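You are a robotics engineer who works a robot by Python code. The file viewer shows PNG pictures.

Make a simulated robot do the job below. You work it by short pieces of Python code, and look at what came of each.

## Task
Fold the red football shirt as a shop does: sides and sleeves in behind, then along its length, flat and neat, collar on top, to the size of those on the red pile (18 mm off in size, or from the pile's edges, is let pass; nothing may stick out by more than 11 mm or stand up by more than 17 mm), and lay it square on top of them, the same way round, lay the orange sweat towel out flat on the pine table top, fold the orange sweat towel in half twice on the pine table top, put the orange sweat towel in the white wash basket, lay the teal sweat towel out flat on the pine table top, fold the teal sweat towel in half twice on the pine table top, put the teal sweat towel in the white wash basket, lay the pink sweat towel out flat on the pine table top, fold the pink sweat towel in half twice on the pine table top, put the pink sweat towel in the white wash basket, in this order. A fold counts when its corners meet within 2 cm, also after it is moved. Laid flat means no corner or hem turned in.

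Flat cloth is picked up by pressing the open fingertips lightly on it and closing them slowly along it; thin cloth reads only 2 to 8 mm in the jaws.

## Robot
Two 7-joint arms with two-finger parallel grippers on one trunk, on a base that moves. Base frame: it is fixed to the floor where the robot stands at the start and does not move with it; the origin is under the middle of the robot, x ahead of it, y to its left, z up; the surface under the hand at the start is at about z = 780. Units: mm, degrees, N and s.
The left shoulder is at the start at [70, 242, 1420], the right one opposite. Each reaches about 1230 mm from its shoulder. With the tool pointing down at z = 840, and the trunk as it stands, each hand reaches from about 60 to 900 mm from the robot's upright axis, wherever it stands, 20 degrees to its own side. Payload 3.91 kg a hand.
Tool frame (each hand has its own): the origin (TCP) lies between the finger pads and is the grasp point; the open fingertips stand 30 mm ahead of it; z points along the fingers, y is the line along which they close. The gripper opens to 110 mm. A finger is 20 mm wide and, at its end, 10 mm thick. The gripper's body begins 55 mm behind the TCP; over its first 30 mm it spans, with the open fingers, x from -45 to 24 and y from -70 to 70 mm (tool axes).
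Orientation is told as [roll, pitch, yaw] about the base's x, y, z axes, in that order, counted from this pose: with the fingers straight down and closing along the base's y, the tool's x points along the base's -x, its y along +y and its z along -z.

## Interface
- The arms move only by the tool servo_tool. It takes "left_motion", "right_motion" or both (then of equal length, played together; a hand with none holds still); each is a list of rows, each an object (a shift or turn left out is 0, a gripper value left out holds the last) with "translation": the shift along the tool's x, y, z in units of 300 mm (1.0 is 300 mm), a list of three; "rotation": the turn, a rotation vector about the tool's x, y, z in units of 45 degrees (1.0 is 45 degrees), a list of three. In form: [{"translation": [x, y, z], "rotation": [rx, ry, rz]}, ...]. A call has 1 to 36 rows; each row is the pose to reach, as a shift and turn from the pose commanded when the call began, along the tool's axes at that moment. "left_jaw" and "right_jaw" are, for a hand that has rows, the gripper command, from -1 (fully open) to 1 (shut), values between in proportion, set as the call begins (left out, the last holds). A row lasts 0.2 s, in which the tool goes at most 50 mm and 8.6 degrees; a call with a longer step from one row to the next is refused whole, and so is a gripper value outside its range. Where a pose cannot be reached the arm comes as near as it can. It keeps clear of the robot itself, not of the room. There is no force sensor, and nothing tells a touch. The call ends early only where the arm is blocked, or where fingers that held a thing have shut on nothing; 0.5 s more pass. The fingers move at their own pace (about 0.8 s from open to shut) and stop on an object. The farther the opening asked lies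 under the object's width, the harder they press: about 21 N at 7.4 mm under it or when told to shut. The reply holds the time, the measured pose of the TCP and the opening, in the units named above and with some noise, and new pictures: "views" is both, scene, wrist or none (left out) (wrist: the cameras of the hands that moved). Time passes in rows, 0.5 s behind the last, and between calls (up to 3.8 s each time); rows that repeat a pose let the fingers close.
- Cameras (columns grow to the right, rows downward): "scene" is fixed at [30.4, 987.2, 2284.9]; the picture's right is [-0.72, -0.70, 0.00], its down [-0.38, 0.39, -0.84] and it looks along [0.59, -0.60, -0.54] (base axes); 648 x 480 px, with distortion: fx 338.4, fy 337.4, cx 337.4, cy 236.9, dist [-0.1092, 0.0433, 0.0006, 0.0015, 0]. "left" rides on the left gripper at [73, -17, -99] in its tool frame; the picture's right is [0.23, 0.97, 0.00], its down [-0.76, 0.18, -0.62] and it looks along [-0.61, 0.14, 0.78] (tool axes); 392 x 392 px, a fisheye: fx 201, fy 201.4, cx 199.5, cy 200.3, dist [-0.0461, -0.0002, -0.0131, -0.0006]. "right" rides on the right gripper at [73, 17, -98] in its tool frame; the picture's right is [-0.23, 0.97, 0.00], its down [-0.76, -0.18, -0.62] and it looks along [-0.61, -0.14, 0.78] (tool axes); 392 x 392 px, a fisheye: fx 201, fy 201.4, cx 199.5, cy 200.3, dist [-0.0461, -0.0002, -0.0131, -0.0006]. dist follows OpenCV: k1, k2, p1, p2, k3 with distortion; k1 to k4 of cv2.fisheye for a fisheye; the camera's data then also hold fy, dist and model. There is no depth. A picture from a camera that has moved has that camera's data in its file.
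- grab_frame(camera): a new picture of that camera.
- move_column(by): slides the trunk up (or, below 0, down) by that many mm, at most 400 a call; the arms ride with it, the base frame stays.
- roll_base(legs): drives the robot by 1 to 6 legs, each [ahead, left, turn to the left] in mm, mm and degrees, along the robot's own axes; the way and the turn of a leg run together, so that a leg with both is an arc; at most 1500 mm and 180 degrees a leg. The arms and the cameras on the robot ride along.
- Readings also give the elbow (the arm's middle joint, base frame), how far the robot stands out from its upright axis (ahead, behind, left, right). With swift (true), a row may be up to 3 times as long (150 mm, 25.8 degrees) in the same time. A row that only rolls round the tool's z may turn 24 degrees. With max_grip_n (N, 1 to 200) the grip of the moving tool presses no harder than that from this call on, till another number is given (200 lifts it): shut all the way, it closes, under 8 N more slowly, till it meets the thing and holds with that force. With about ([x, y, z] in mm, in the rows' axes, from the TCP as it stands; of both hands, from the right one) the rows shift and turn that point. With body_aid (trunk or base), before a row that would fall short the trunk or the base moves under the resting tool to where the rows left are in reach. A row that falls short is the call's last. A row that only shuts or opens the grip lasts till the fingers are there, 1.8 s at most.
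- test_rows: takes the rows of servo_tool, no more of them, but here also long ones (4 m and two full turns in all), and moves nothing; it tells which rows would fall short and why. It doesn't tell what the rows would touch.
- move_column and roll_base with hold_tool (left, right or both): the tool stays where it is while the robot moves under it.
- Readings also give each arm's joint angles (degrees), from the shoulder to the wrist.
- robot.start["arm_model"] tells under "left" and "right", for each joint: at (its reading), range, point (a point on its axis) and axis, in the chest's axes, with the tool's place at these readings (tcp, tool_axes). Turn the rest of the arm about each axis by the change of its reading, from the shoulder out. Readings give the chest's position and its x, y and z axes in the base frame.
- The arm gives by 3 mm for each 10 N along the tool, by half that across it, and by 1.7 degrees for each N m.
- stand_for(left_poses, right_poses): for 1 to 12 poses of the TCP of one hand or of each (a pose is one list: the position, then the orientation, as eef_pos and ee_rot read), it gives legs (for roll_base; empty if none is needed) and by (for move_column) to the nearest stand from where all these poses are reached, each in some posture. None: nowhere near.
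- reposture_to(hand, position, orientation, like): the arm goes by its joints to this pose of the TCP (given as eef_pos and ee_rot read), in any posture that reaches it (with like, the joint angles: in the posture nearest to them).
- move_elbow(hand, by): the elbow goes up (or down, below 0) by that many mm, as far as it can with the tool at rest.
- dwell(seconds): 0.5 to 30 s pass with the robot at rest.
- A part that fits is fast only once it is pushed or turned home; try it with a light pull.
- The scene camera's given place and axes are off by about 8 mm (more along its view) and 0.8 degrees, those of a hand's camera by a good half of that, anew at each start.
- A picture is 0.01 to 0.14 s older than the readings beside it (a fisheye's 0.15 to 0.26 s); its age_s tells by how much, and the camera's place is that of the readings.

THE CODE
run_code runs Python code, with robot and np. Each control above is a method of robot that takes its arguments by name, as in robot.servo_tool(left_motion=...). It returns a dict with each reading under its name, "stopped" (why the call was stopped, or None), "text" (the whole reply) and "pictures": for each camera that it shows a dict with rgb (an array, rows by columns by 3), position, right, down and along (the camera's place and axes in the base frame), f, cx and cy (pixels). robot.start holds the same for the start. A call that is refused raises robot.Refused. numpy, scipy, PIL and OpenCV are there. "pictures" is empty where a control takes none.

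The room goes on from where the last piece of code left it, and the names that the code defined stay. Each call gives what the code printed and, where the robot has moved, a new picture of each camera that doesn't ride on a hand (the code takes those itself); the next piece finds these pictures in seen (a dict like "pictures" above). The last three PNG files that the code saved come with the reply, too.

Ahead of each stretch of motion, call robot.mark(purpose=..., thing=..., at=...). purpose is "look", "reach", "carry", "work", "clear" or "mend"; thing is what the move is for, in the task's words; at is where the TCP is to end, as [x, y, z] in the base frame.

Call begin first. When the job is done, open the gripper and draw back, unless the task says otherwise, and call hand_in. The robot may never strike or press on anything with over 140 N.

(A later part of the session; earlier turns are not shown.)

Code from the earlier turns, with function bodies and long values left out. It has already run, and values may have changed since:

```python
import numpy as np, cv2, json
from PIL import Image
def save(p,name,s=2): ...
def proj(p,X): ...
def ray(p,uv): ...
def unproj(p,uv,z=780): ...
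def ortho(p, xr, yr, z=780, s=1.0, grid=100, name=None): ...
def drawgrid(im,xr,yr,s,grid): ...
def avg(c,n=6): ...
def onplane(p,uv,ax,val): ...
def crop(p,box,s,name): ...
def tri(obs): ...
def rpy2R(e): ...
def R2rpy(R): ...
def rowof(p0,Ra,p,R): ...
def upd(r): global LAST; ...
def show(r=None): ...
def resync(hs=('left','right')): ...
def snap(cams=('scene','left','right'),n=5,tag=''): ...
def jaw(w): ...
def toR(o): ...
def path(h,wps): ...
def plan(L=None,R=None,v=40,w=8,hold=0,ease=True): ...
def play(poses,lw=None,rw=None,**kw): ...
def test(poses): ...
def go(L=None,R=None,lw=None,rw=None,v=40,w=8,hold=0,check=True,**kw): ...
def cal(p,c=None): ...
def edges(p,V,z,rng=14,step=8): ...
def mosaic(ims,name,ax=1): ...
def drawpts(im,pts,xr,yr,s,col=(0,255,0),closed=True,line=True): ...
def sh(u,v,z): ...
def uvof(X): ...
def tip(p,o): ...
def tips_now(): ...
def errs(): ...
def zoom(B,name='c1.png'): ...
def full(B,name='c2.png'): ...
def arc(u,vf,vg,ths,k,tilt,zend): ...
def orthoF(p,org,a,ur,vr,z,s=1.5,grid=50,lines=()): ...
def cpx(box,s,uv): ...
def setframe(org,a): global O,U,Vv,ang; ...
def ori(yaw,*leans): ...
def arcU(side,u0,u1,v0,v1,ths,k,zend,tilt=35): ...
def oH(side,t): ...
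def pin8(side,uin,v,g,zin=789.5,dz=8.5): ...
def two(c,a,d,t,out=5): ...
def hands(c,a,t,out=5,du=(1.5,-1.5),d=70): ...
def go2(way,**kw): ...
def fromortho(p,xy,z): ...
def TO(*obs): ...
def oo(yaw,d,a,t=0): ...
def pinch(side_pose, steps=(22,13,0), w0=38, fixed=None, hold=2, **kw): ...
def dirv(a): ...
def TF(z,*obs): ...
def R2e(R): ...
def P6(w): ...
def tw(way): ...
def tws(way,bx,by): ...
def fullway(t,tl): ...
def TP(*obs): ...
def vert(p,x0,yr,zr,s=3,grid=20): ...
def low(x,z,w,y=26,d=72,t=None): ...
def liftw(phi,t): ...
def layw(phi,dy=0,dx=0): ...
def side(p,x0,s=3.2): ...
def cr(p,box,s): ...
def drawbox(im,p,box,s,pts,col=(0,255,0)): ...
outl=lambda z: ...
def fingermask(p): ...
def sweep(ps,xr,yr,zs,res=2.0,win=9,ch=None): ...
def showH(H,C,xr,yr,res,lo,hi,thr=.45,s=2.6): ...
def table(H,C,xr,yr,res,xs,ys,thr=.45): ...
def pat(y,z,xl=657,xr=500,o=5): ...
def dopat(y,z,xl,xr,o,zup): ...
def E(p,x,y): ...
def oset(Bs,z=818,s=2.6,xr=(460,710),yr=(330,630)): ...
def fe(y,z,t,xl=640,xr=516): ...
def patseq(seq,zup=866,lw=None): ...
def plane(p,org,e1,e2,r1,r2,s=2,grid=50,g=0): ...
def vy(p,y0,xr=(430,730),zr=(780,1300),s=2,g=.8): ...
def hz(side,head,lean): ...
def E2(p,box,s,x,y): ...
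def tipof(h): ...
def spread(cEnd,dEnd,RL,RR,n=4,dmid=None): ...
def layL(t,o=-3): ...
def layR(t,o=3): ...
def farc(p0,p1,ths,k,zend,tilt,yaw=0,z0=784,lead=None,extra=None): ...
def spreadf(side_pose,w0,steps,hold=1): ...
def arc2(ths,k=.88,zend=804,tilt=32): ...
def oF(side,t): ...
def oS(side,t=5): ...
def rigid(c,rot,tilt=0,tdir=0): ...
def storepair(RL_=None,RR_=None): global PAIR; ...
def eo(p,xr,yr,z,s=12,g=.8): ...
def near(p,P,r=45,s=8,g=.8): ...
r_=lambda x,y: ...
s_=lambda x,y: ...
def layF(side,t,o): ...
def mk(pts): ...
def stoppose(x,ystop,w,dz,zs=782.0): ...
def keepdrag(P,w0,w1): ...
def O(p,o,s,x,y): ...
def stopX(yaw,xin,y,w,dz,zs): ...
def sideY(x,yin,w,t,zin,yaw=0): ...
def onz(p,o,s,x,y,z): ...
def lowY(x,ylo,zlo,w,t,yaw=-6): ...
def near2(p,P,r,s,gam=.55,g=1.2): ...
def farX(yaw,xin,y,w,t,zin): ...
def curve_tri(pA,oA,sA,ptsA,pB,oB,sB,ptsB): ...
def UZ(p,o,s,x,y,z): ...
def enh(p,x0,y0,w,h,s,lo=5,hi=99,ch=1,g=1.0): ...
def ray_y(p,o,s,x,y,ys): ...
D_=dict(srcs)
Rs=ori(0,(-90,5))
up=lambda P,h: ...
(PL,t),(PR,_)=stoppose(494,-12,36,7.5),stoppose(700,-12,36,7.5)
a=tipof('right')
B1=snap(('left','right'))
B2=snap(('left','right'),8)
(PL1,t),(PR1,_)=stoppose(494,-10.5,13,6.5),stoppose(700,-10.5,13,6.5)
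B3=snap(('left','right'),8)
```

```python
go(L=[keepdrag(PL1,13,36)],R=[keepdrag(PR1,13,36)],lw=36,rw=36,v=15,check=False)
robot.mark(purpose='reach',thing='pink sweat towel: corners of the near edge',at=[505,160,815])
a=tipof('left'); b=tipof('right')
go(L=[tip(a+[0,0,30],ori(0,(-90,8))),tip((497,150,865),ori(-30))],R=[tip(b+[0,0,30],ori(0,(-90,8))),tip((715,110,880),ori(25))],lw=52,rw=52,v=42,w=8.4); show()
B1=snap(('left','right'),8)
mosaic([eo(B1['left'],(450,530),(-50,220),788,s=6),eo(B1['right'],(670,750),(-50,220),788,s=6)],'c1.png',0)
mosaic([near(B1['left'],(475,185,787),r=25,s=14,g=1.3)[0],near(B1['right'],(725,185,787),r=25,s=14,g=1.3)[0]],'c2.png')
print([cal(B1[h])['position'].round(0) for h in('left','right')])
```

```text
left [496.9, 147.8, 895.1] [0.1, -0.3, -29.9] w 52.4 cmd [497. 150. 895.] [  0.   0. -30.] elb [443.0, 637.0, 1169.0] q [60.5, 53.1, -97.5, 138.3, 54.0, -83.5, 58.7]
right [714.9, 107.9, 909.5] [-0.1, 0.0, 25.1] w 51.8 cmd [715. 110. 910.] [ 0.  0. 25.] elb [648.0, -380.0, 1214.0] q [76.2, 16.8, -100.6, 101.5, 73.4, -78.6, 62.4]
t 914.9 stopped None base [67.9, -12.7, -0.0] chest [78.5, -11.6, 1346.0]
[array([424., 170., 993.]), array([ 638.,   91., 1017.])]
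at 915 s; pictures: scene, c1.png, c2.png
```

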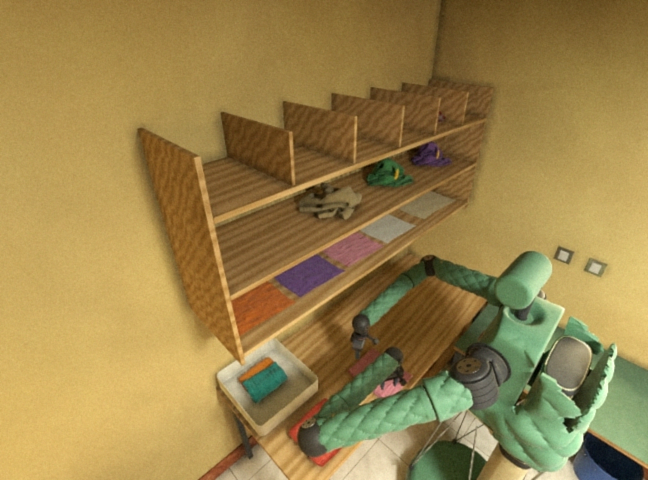

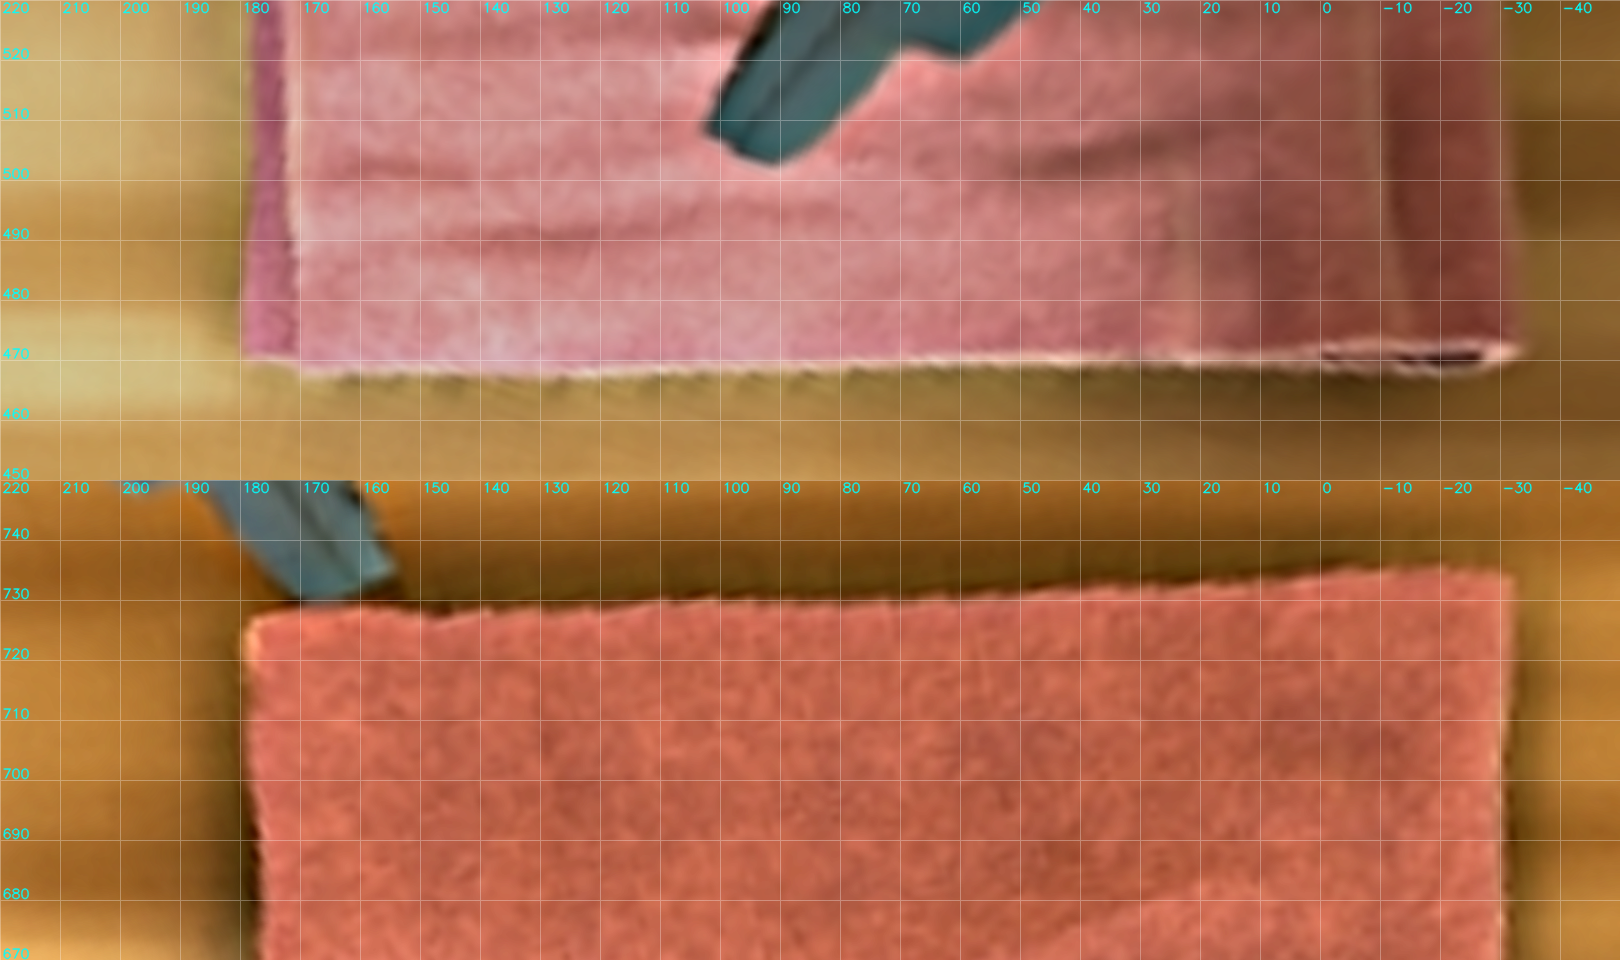

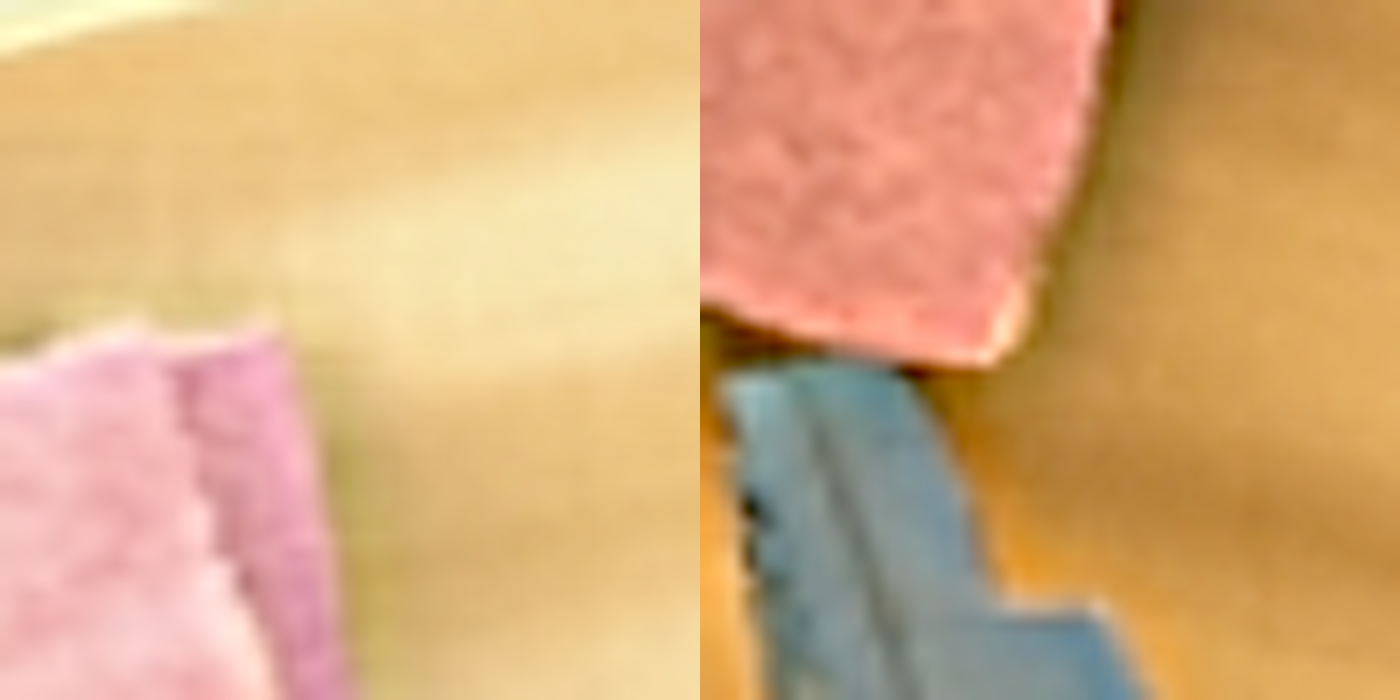

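```python
def sq(w,y=182.5,x=492):
    t=np.degrees(np.arcsin(7.5/(w+10))); return lowY(x,y,781.3+10*np.sin(np.radians(t)),w,t,yaw=0)
robot.mark(purpose='mend',thing='pink sweat towel: square the near corner',at=[492,166,816])
P=sq(44)
go(L=[up(P,45),up(P,16),P],R=[tip((630,40,875),ori(50)),tip((540,5,860),ori(78)),tip((505,-3,835),ori(90))],lw=44,v=40,w=8.4)
B0=snap(('left','right'),6)
go(L=[sq(34)],lw=34,hold=1,v=10); show()
B1=snap(('left','right'),6)
mosaic([eo(b['left'],(450,530),(-50,220),786,s=6) for b in(B0,B1)],'c1.png',0)
```

```text
left [492.7, 169.2, 815.5] [-9.7, -0.1, -0.1] w 31.6 cmd [492.  170.9 815.5] [-9.8  0.   0. ] elb [375.0, 669.0, 1141.0] q [49.7, 58.5, -94.5, 132.7, 48.6, -67.8, 79.6]
right [504.9, -4.6, 865.2] [-0.2, -0.1, 90.1] w 51.8 cmd [505.  -3. 865.] [ 0.  0. 90.] elb [622.0, -464.0, 1220.0] q [77.3, 25.8, -116.4, 128.0, 59.6, -73.3, 19.4]
t 918.0 stopped None base [68.0, -12.7, -0.0] chest [77.0, -12.4, 1345.6]
at 918 s; pictures: scene, c1.png
```

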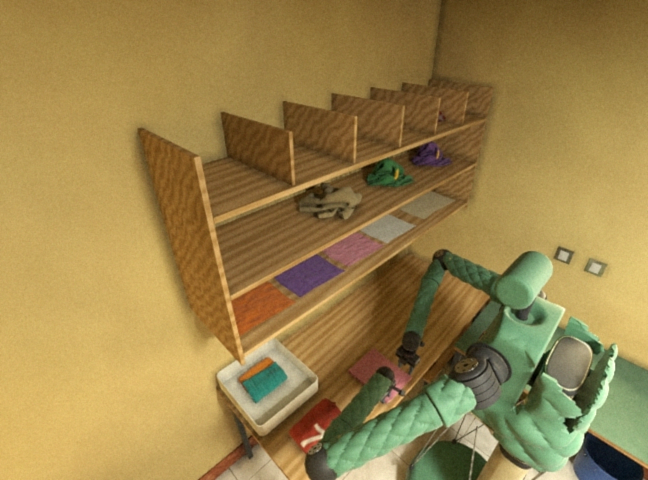

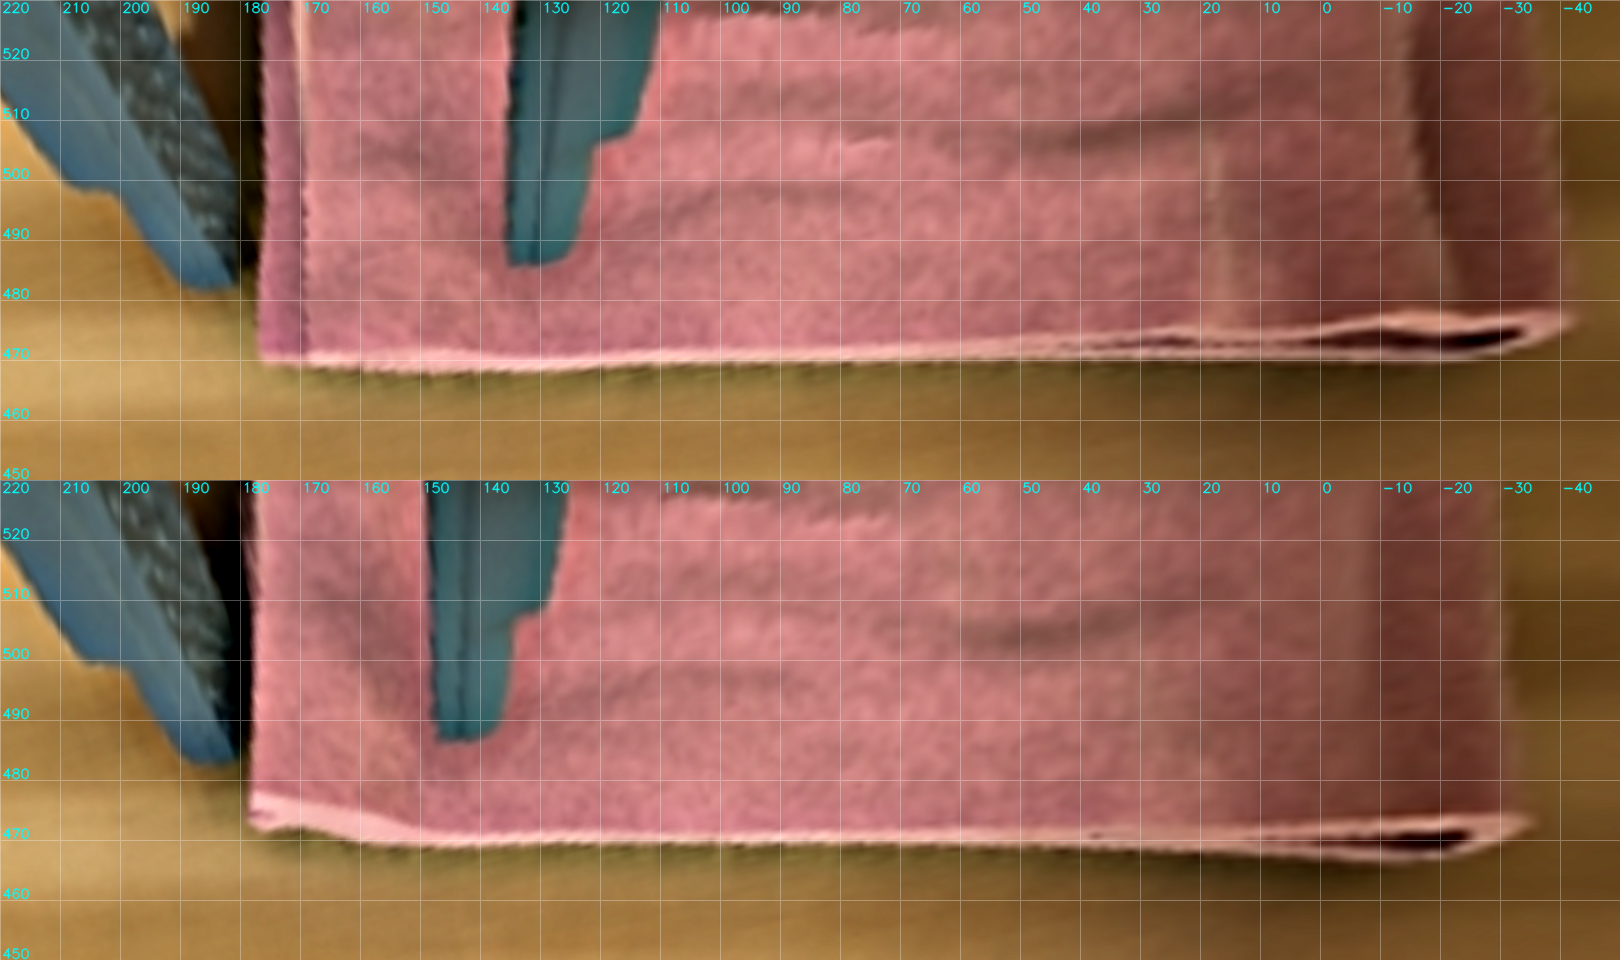

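```python
robot.mark(purpose='reach',thing='pink sweat towel: corners of the near edge',at=[505,153,812])
P=sq(34); ax=P[1][:,1]*np.sign(P[1][1,1])
go(L=[(P[0]+ax*9+np.array([0,0,5]),P[1])],lw=52,v=15,check=False)
a=tipof('left')
go(L=[tip(a+[0,0,28],ori(-5,(90,4))),tip((502,158,838),ori(-50)),tip((505,155,835),ori(-90))],v=42,w=8.4); show()
B2=snap(('left','right'),8)
mosaic([eo(B2['left'],(440,560),(110,210),787,s=6),eo(B2['right'],(440,560),(-60,40),788,s=6)],'c1.png')
mosaic([eo(B2['left'],(440,760),(-60,220),788,s=2.4),eo(B2['right'],(440,760),(-60,220),788,s=2.4)],'c2.png')
for i in range(234,238): print('#####',i); print(D_['code%d'%i][:1300])
```

```text
left [505.9, 151.8, 865.4] [0.0, 0.0, -89.8] w 51.6 cmd [505. 155. 865.] [  0.   0. -90.] elb [470.0, 630.0, 1201.0] q [68.3, 51.7, -108.6, 135.2, 53.7, -76.2, 0.6]
right [505.0, -4.7, 865.2] [-0.2, -0.1, 90.1] w 51.8 cmd [505.  -3. 865.] [ 0.  0. 90.] elb [622.0, -464.0, 1220.0] q [77.3, 25.8, -116.4, 128.0, 59.5, -73.4, 19.5]
t 922.6 stopped None base [68.0, -12.7, -0.0] chest [78.0, -13.1, 1345.7]
##### 234
aL=farc(p0L,p1L,[100,125,150],.8,810,30,yaw=-90,z0=786,lead=0); aR=farc(p0R,p1R,[100,125,150],.8,810,30,yaw=90,z0=786,lead=0)
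go(L=aL,R=aR,v=18,w=5)
show()
B=snap(('left','right'),4); full(B,'c2.png')
mosaic([eo(B['left'],(570,770),(100,230),789,s=5),eo(B['right'],(570,770),(-60,70),789,s=5)],'c3.png')
##### 235
RLt=ori(-90,(0,30)); RRt=ori(90,(0,30))
go(L=[tip((650,160.5,810),RLt)],R=[tip((653,10.5,810),RRt)],v=12,w=4,hold=1)
robot.mark(purpose='clear',thing='teal sweat towel',at=[662,160,876])
go(L=[tip((650,160.5,816),RLt)],R=[tip((653,10.5,816),RRt)],lw=26,rw=26,hold=1,check=False)
go(L=[tip((650,160.5,828),RLt),tip((648,160.5,852),ori(-90,(0,22)))],R=[tip((653,10.5,828),RRt),tip((651,10.5,852),ori(90,(0,22)))],lw=56,rw=56,v=10,w=4,check=False)
show()
B=snap(('left','right'),4); full(B,'c2.png')
mosaic([eo(B['left'],(570,770),(100,230),797,s=5),eo(B['right'],(570,770),(-60,70),797,s=5)],'c3.png')
##### 236
go(L=[tip((662,160.5,866),ori(-90,(0,14))),tip((668,162,885),ori(-90))],R=[tip((656,10.5,866),ori(90,(0,14))),tip((662,8,885),ori(90))],lw=64,rw=64,v=15,w=5)
show()
B=snap(('left','right'),5); full(B,'c2.png')
mosaic([eo(B['left'],(570,770),(100,230),797,s=5),eo(B['right'],(570,770),(-60,70),797,s=5)],'c3.png')
##### 237
P1={p['cam']:p for p in LOG[-4:-2]}; P2={p['cam']:p for p in LOG[-2:]}
a,oa=near(P1['right'],(716,-5,800),r=40,s=9); b,ob=near(P2['right'],(716,-5,800),r=40,s=9)
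c,oc=near(P2['left'],(716,-5,800),r=40,s=9); d,od=near(P2['left'],(716,186,795),r=40,s=9)
print(oa,ob,oc,od)
Image.fromarray(np.concatenate([np.concatenate([a,b],1),np.concatenate([c,d],1)],0)).save('c1.png')
at 923 s; pictures: scene, c1.png, c2.png
```

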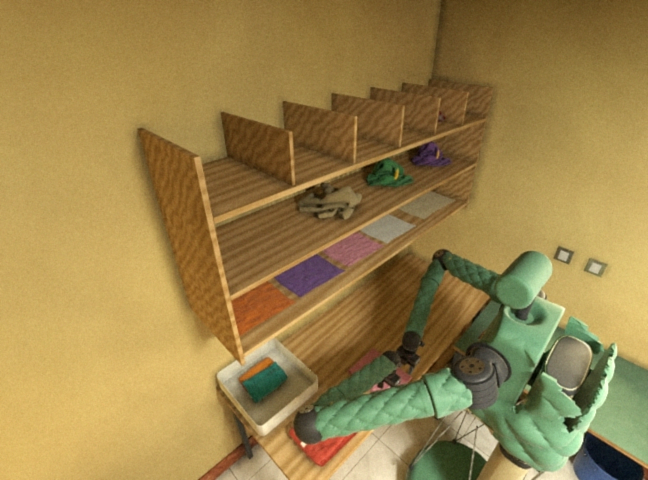

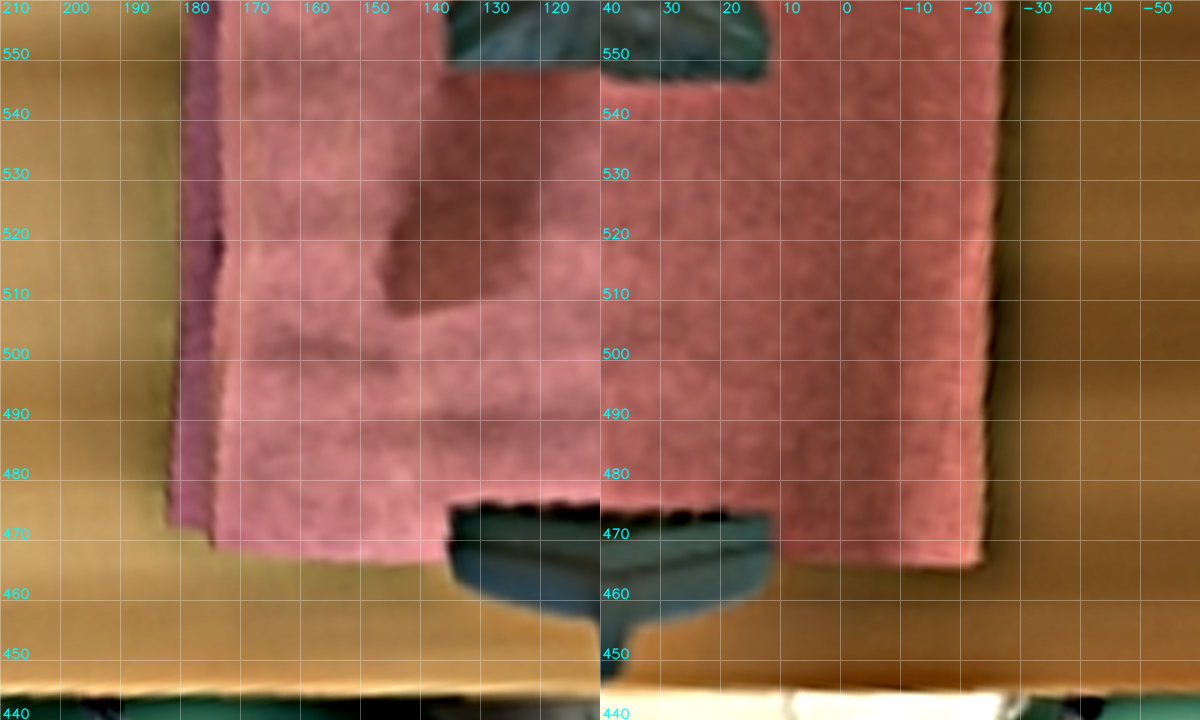

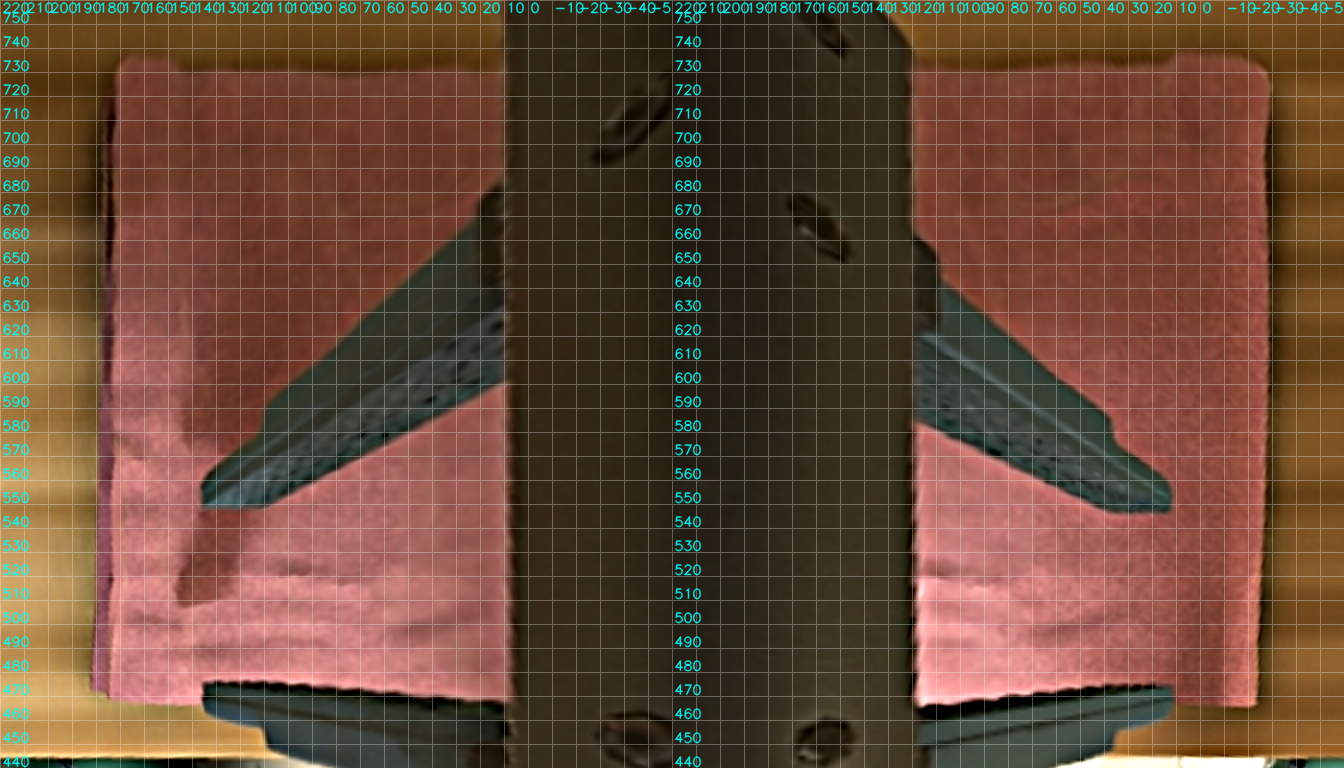

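```python
RL=ori(-90); RR=ori(90)
pL=np.array([504,155,782.]); pR=np.array([503,3,782.])
go(L=[tip(pL+[0,0,18],RL),tip(pL,RL)],R=[tip(pR+[0,0,18],RR),tip(pR,RR)],v=25,hold=1)
r=pinch({'left':(pL,RL),'right':(pR,RR)},steps=(40,28,16,0),w0=52,fixed={'left':(1,0,0),'right':(1,0,0)},hold=1)
show()
B=snap(('left','right'),4); full(B,'c2.png')
mosaic([near(B['left'],(525,170,790),r=45,s=8)[0],near(B['right'],(525,-15,790),r=45,s=8)[0]],'c1.png')
```

```text
left [528.4, 151.3, 816.8] [-0.1, -0.2, -90.1] w 8.9 cmd [528. 155. 812.] [  0.   0. -90.] elb [475.0, 618.0, 1182.9] q [66.0, 49.9, -109.5, 128.9, 52.2, -72.3, -2.2]
right [526.0, 2.3, 816.7] [0.3, -0.2, 90.2] w 11.1 cmd [527.   3. 812.] [ 0.  0. 90.] elb [619.0, -454.0, 1196.0] q [74.6, 24.7, -117.6, 121.8, 58.4, -70.1, 16.0]
t 927.1 stopped None base [68.0, -12.7, -0.0] chest [75.8, -13.5, 1346.1]
at 927 s; pictures: scene, c2.png, c1.png
```

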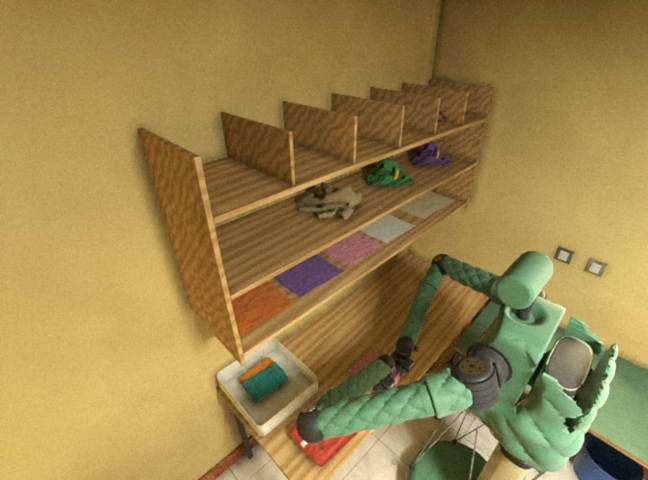

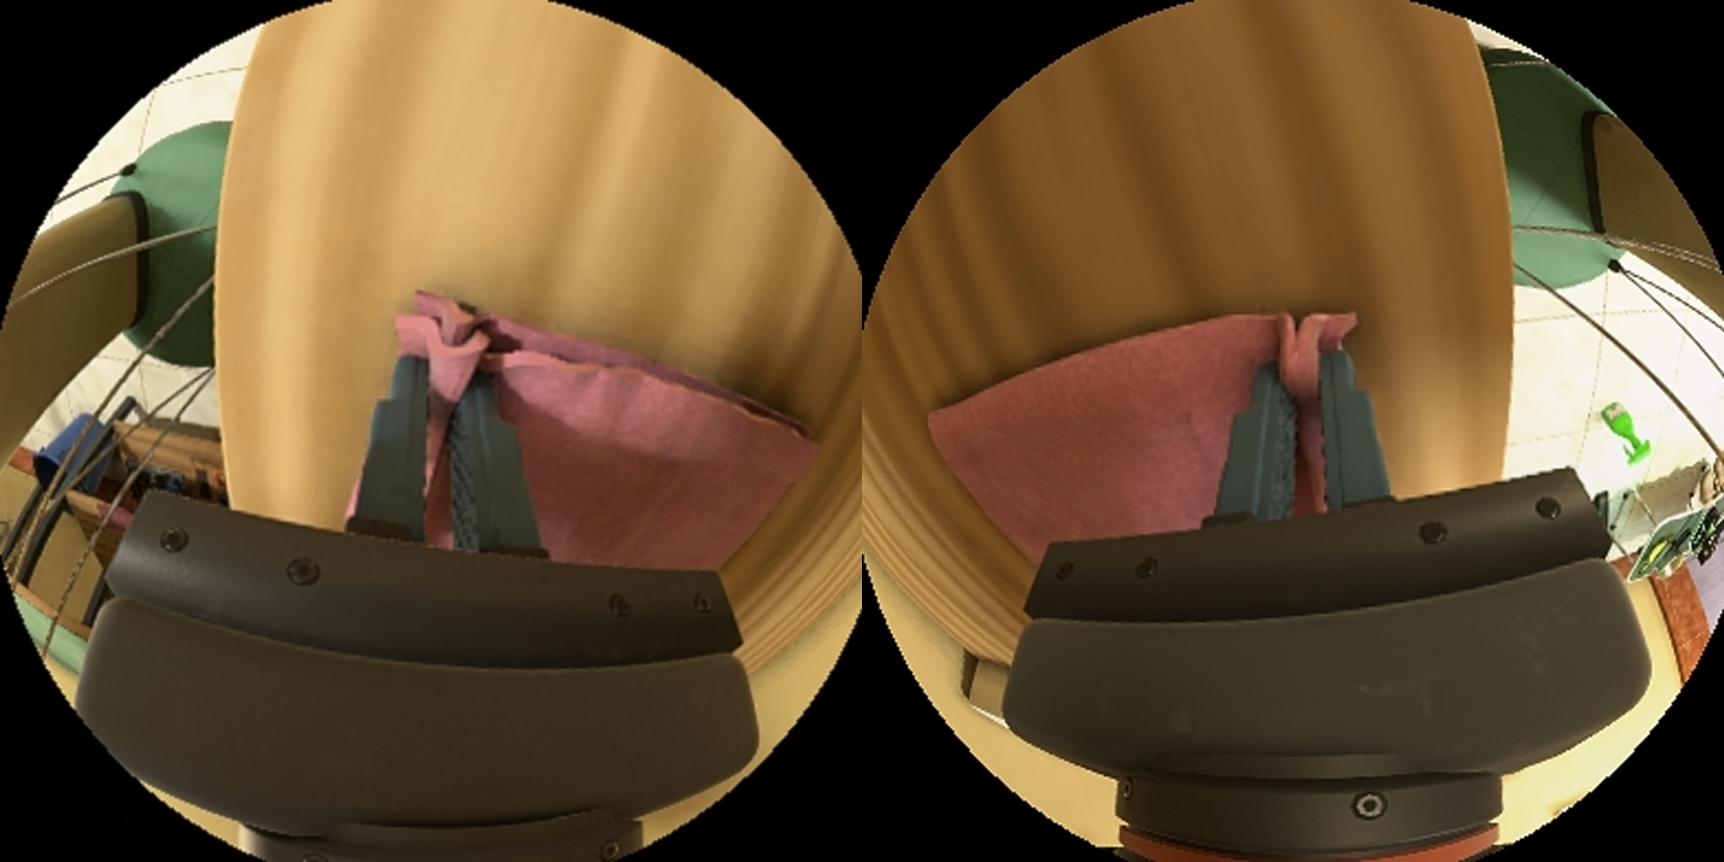

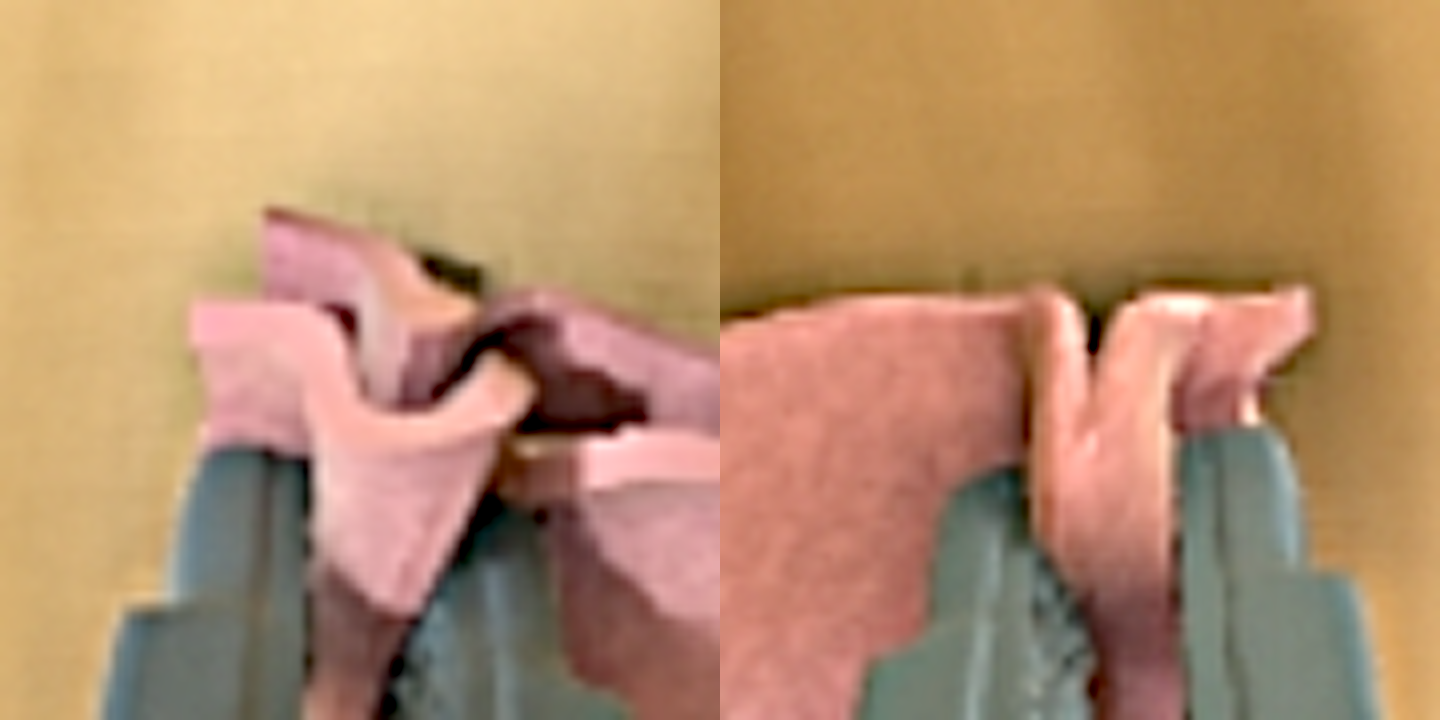

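```python
p0L=tipof('left'); p0R=tipof('right'); p1L=(673,152); p1R=(676,-1)
robot.mark(purpose='work',thing='pink sweat towel: second fold',at=[679,152,836])
ths=[25,50,75,100,125,150]
aL=farc(p0L,p1L,ths,.8,810,30,yaw=-90,z0=786,lead=0); aR=farc(p0R,p1R,ths,.8,810,30,yaw=90,z0=786,lead=0)
go(L=aL,R=aR,v=18,w=5)
show()
B=snap(('left','right'),6); full(B,'c2.png')
mosaic([eo(B['left'],(570,770),(100,230),789,s=5),eo(B['right'],(570,770),(-70,60),789,s=5)],'c3.png')
Image.fromarray(plane(B['left'],[0,176,0],[-1,0,0],[0,0,1],(-770,-570),(770,870),s=6,grid=10,g=.8)).save('c1.png')
```

```text
left [675.6, 149.5, 863.2] [-23.2, -0.2, -89.6] w 8.4 cmd [675.3 152.2 862.5] [-23.6   0.  -90. ] elb [535.0, 572.0, 1218.0] q [73.0, 43.4, -102.4, 107.1, 91.5, -80.4, -26.5]
right [678.3, -1.3, 863.9] [23.5, -0.2, 90.0] w 10.3 cmd [ 6.780e+02 -7.000e-01  8.633e+02] [23.6  0.  90. ] elb [628.0, -454.0, 1231.0] q [78.0, 24.9, -108.3, 100.4, 97.6, -74.7, -17.4]
t 930.2 stopped None base [68.0, -12.7, -0.0] chest [80.8, -13.3, 1346.7]
at 930 s; pictures: scene, c2.png, c3.png, c1.png
```

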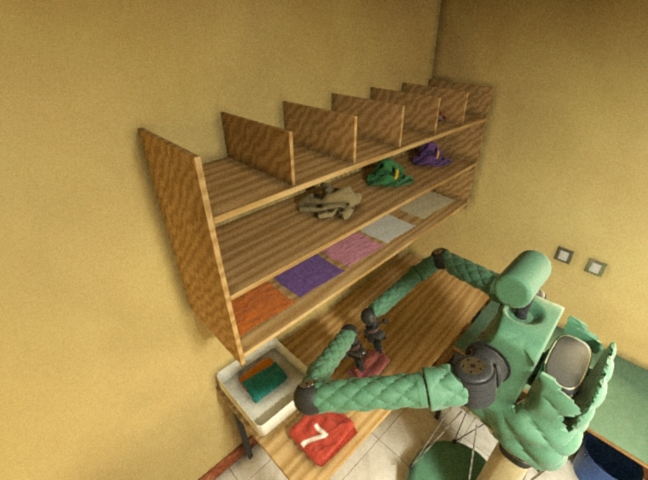

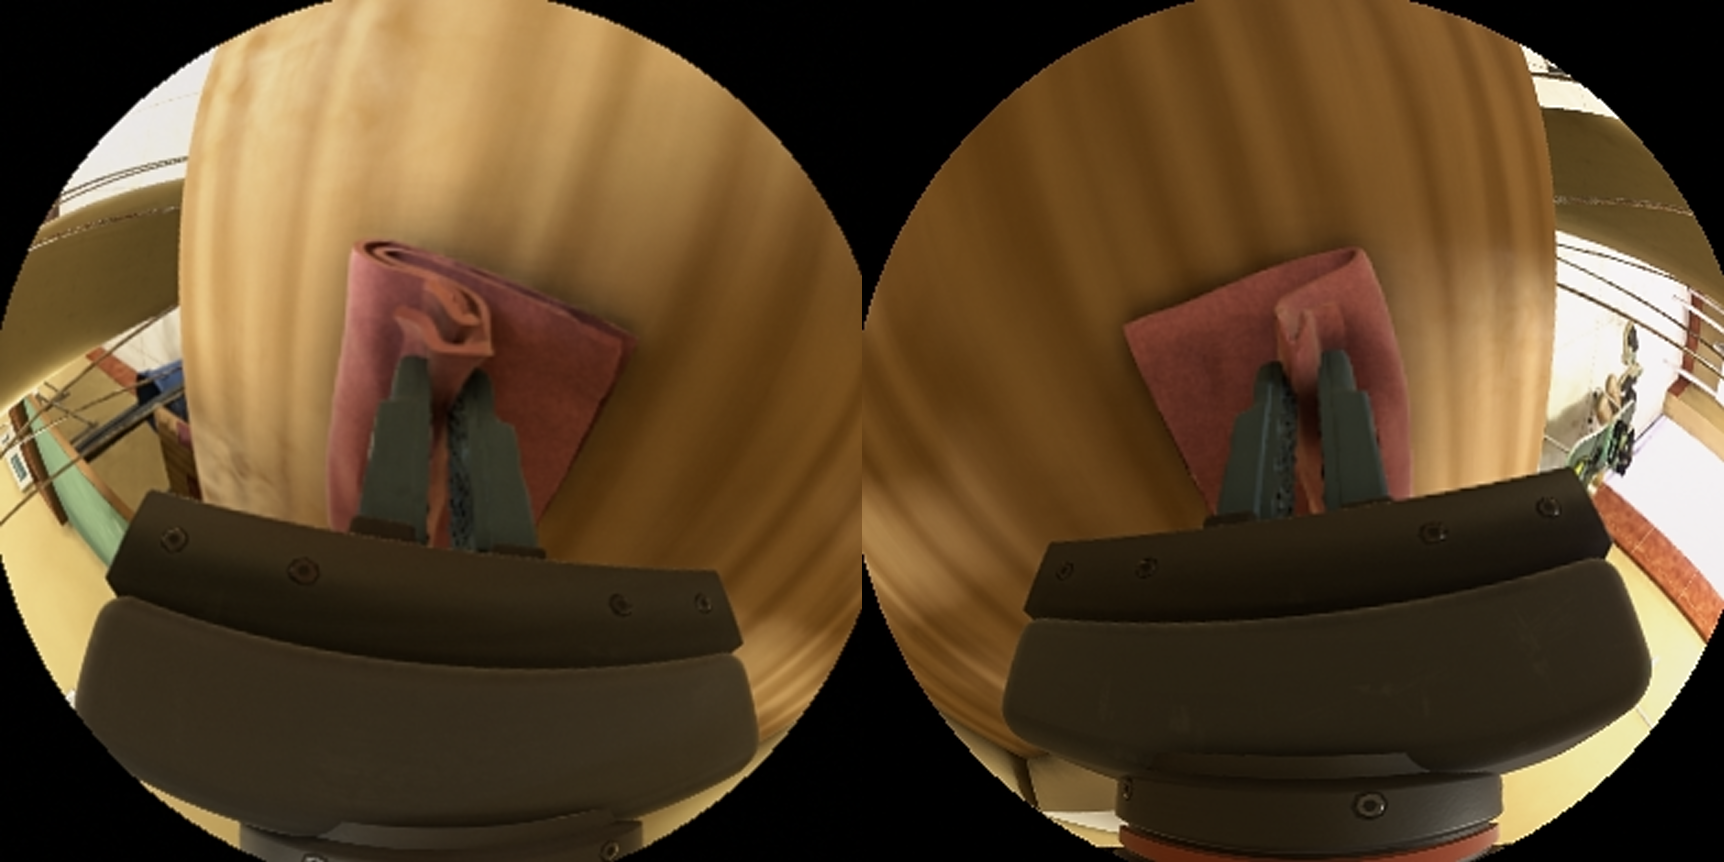

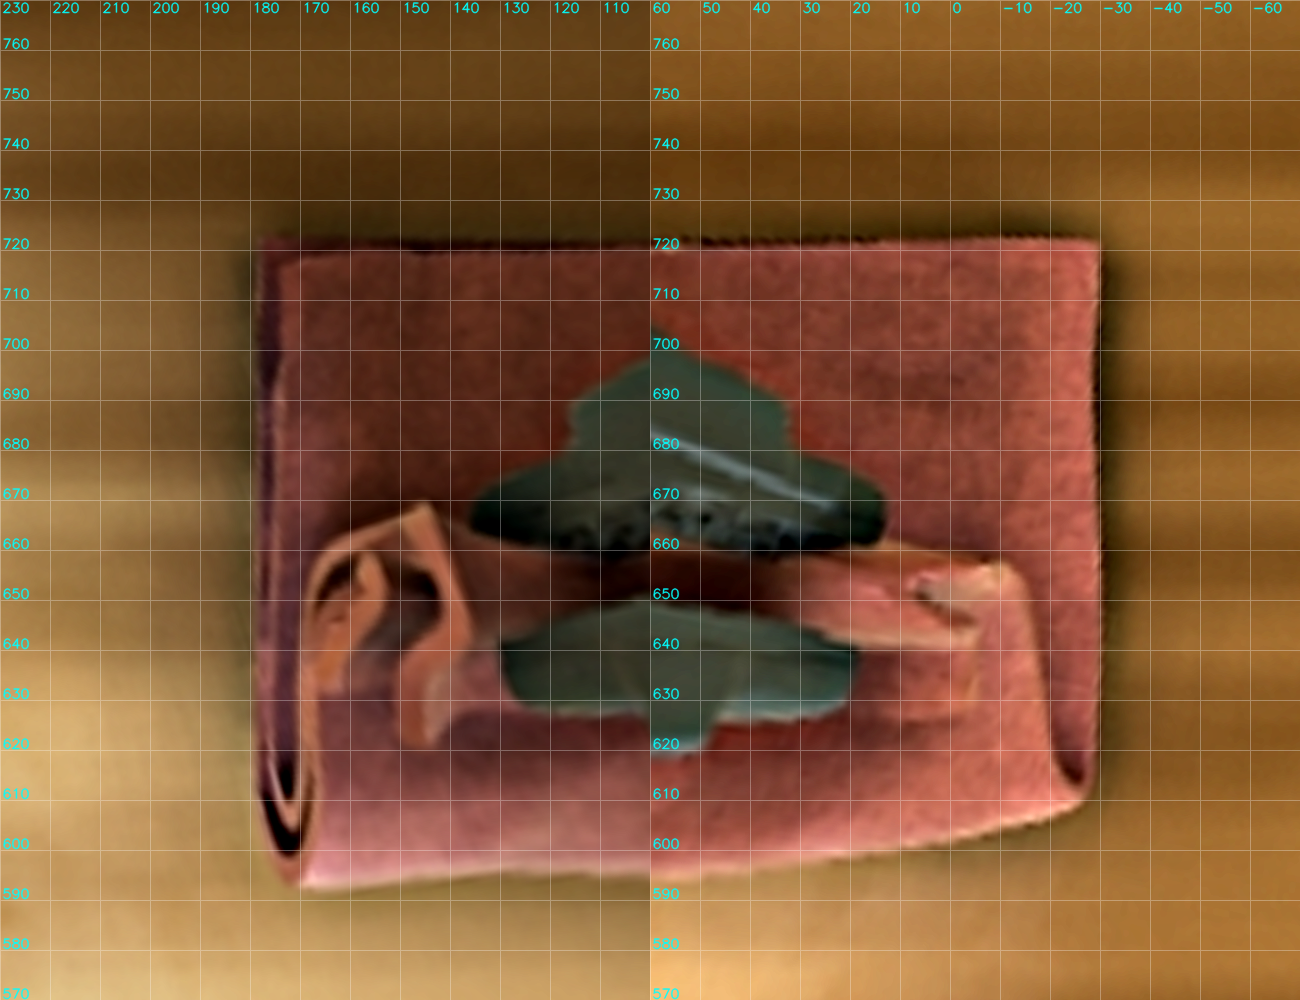

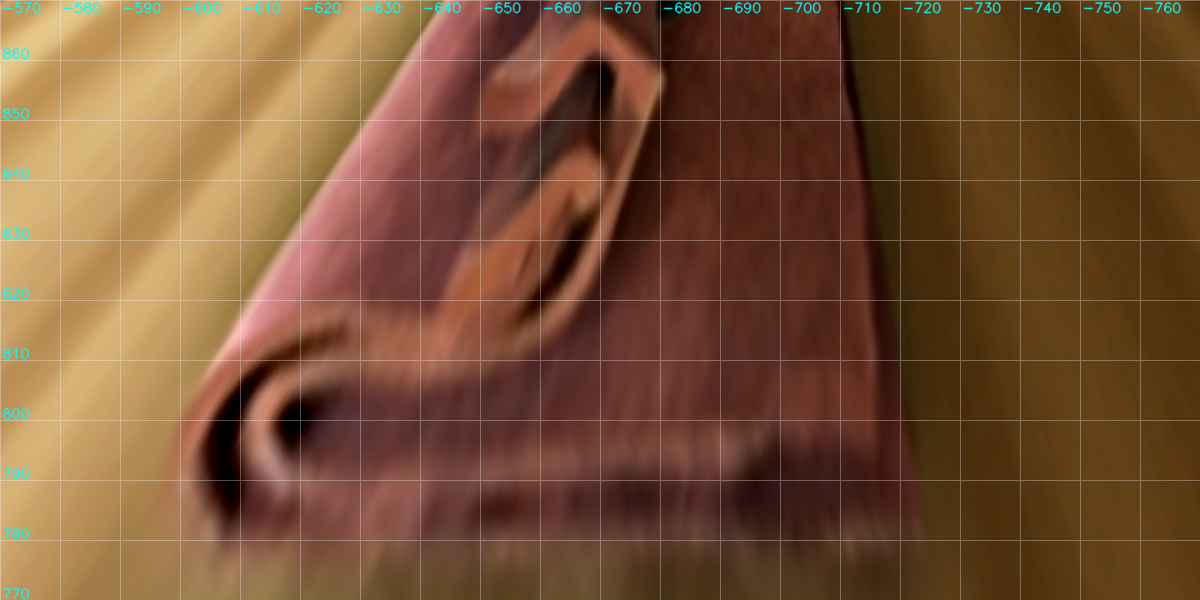

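```python
RLt=ori(-90,(0,30)); RRt=ori(90,(0,30))
xl,xr,yl,yr=658.5,657.,152.,-1.5
go(L=[tip((xl,yl,810),RLt)],R=[tip((xr,yr,810),RRt)],v=12,w=4,hold=1)
B0=snap(('left','right'),4)
robot.mark(purpose='clear',thing='pink sweat towel',at=[668,152,880])
go(L=[tip((xl,yl,816),RLt)],R=[tip((xr,yr,816),RRt)],lw=26,rw=26,hold=1,check=False)
go(L=[tip((xl,yl,828),RLt),tip((xl-2,yl,852),ori(-90,(0,22)))],R=[tip((xr,yr,828),RRt),tip((xr-2,yr,852),ori(90,(0,22)))],lw=60,rw=60,v=10,w=4,check=False)
show()
B=snap(('left','right'),6); full(B,'c2.png')
mosaic([eo(B['left'],(570,770),(100,230),795,s=5),eo(B['right'],(570,770),(-70,60),795,s=5)],'c3.png')
```

```text
left [668.3, 148.8, 879.9] [-22.0, 0.2, -90.1] w 60.2 cmd [667.7 152.  879.8] [-22.   0. -90.] elb [533.0, 578.0, 1226.0] q [74.1, 44.2, -102.3, 109.6, 90.8, -81.0, -25.0]
right [666.1, -3.3, 879.6] [21.8, 0.0, 89.9] w 60.2 cmd [666.2  -1.5 879.8] [22.  0. 90.] elb [627.0, -462.0, 1241.0] q [79.1, 25.9, -108.4, 103.8, 96.1, -74.4, -14.4]
t 934.7 stopped None base [68.0, -12.7, -0.0] chest [80.5, -13.6, 1346.1]
at 935 s; pictures: scene, c2.png, c3.png
```

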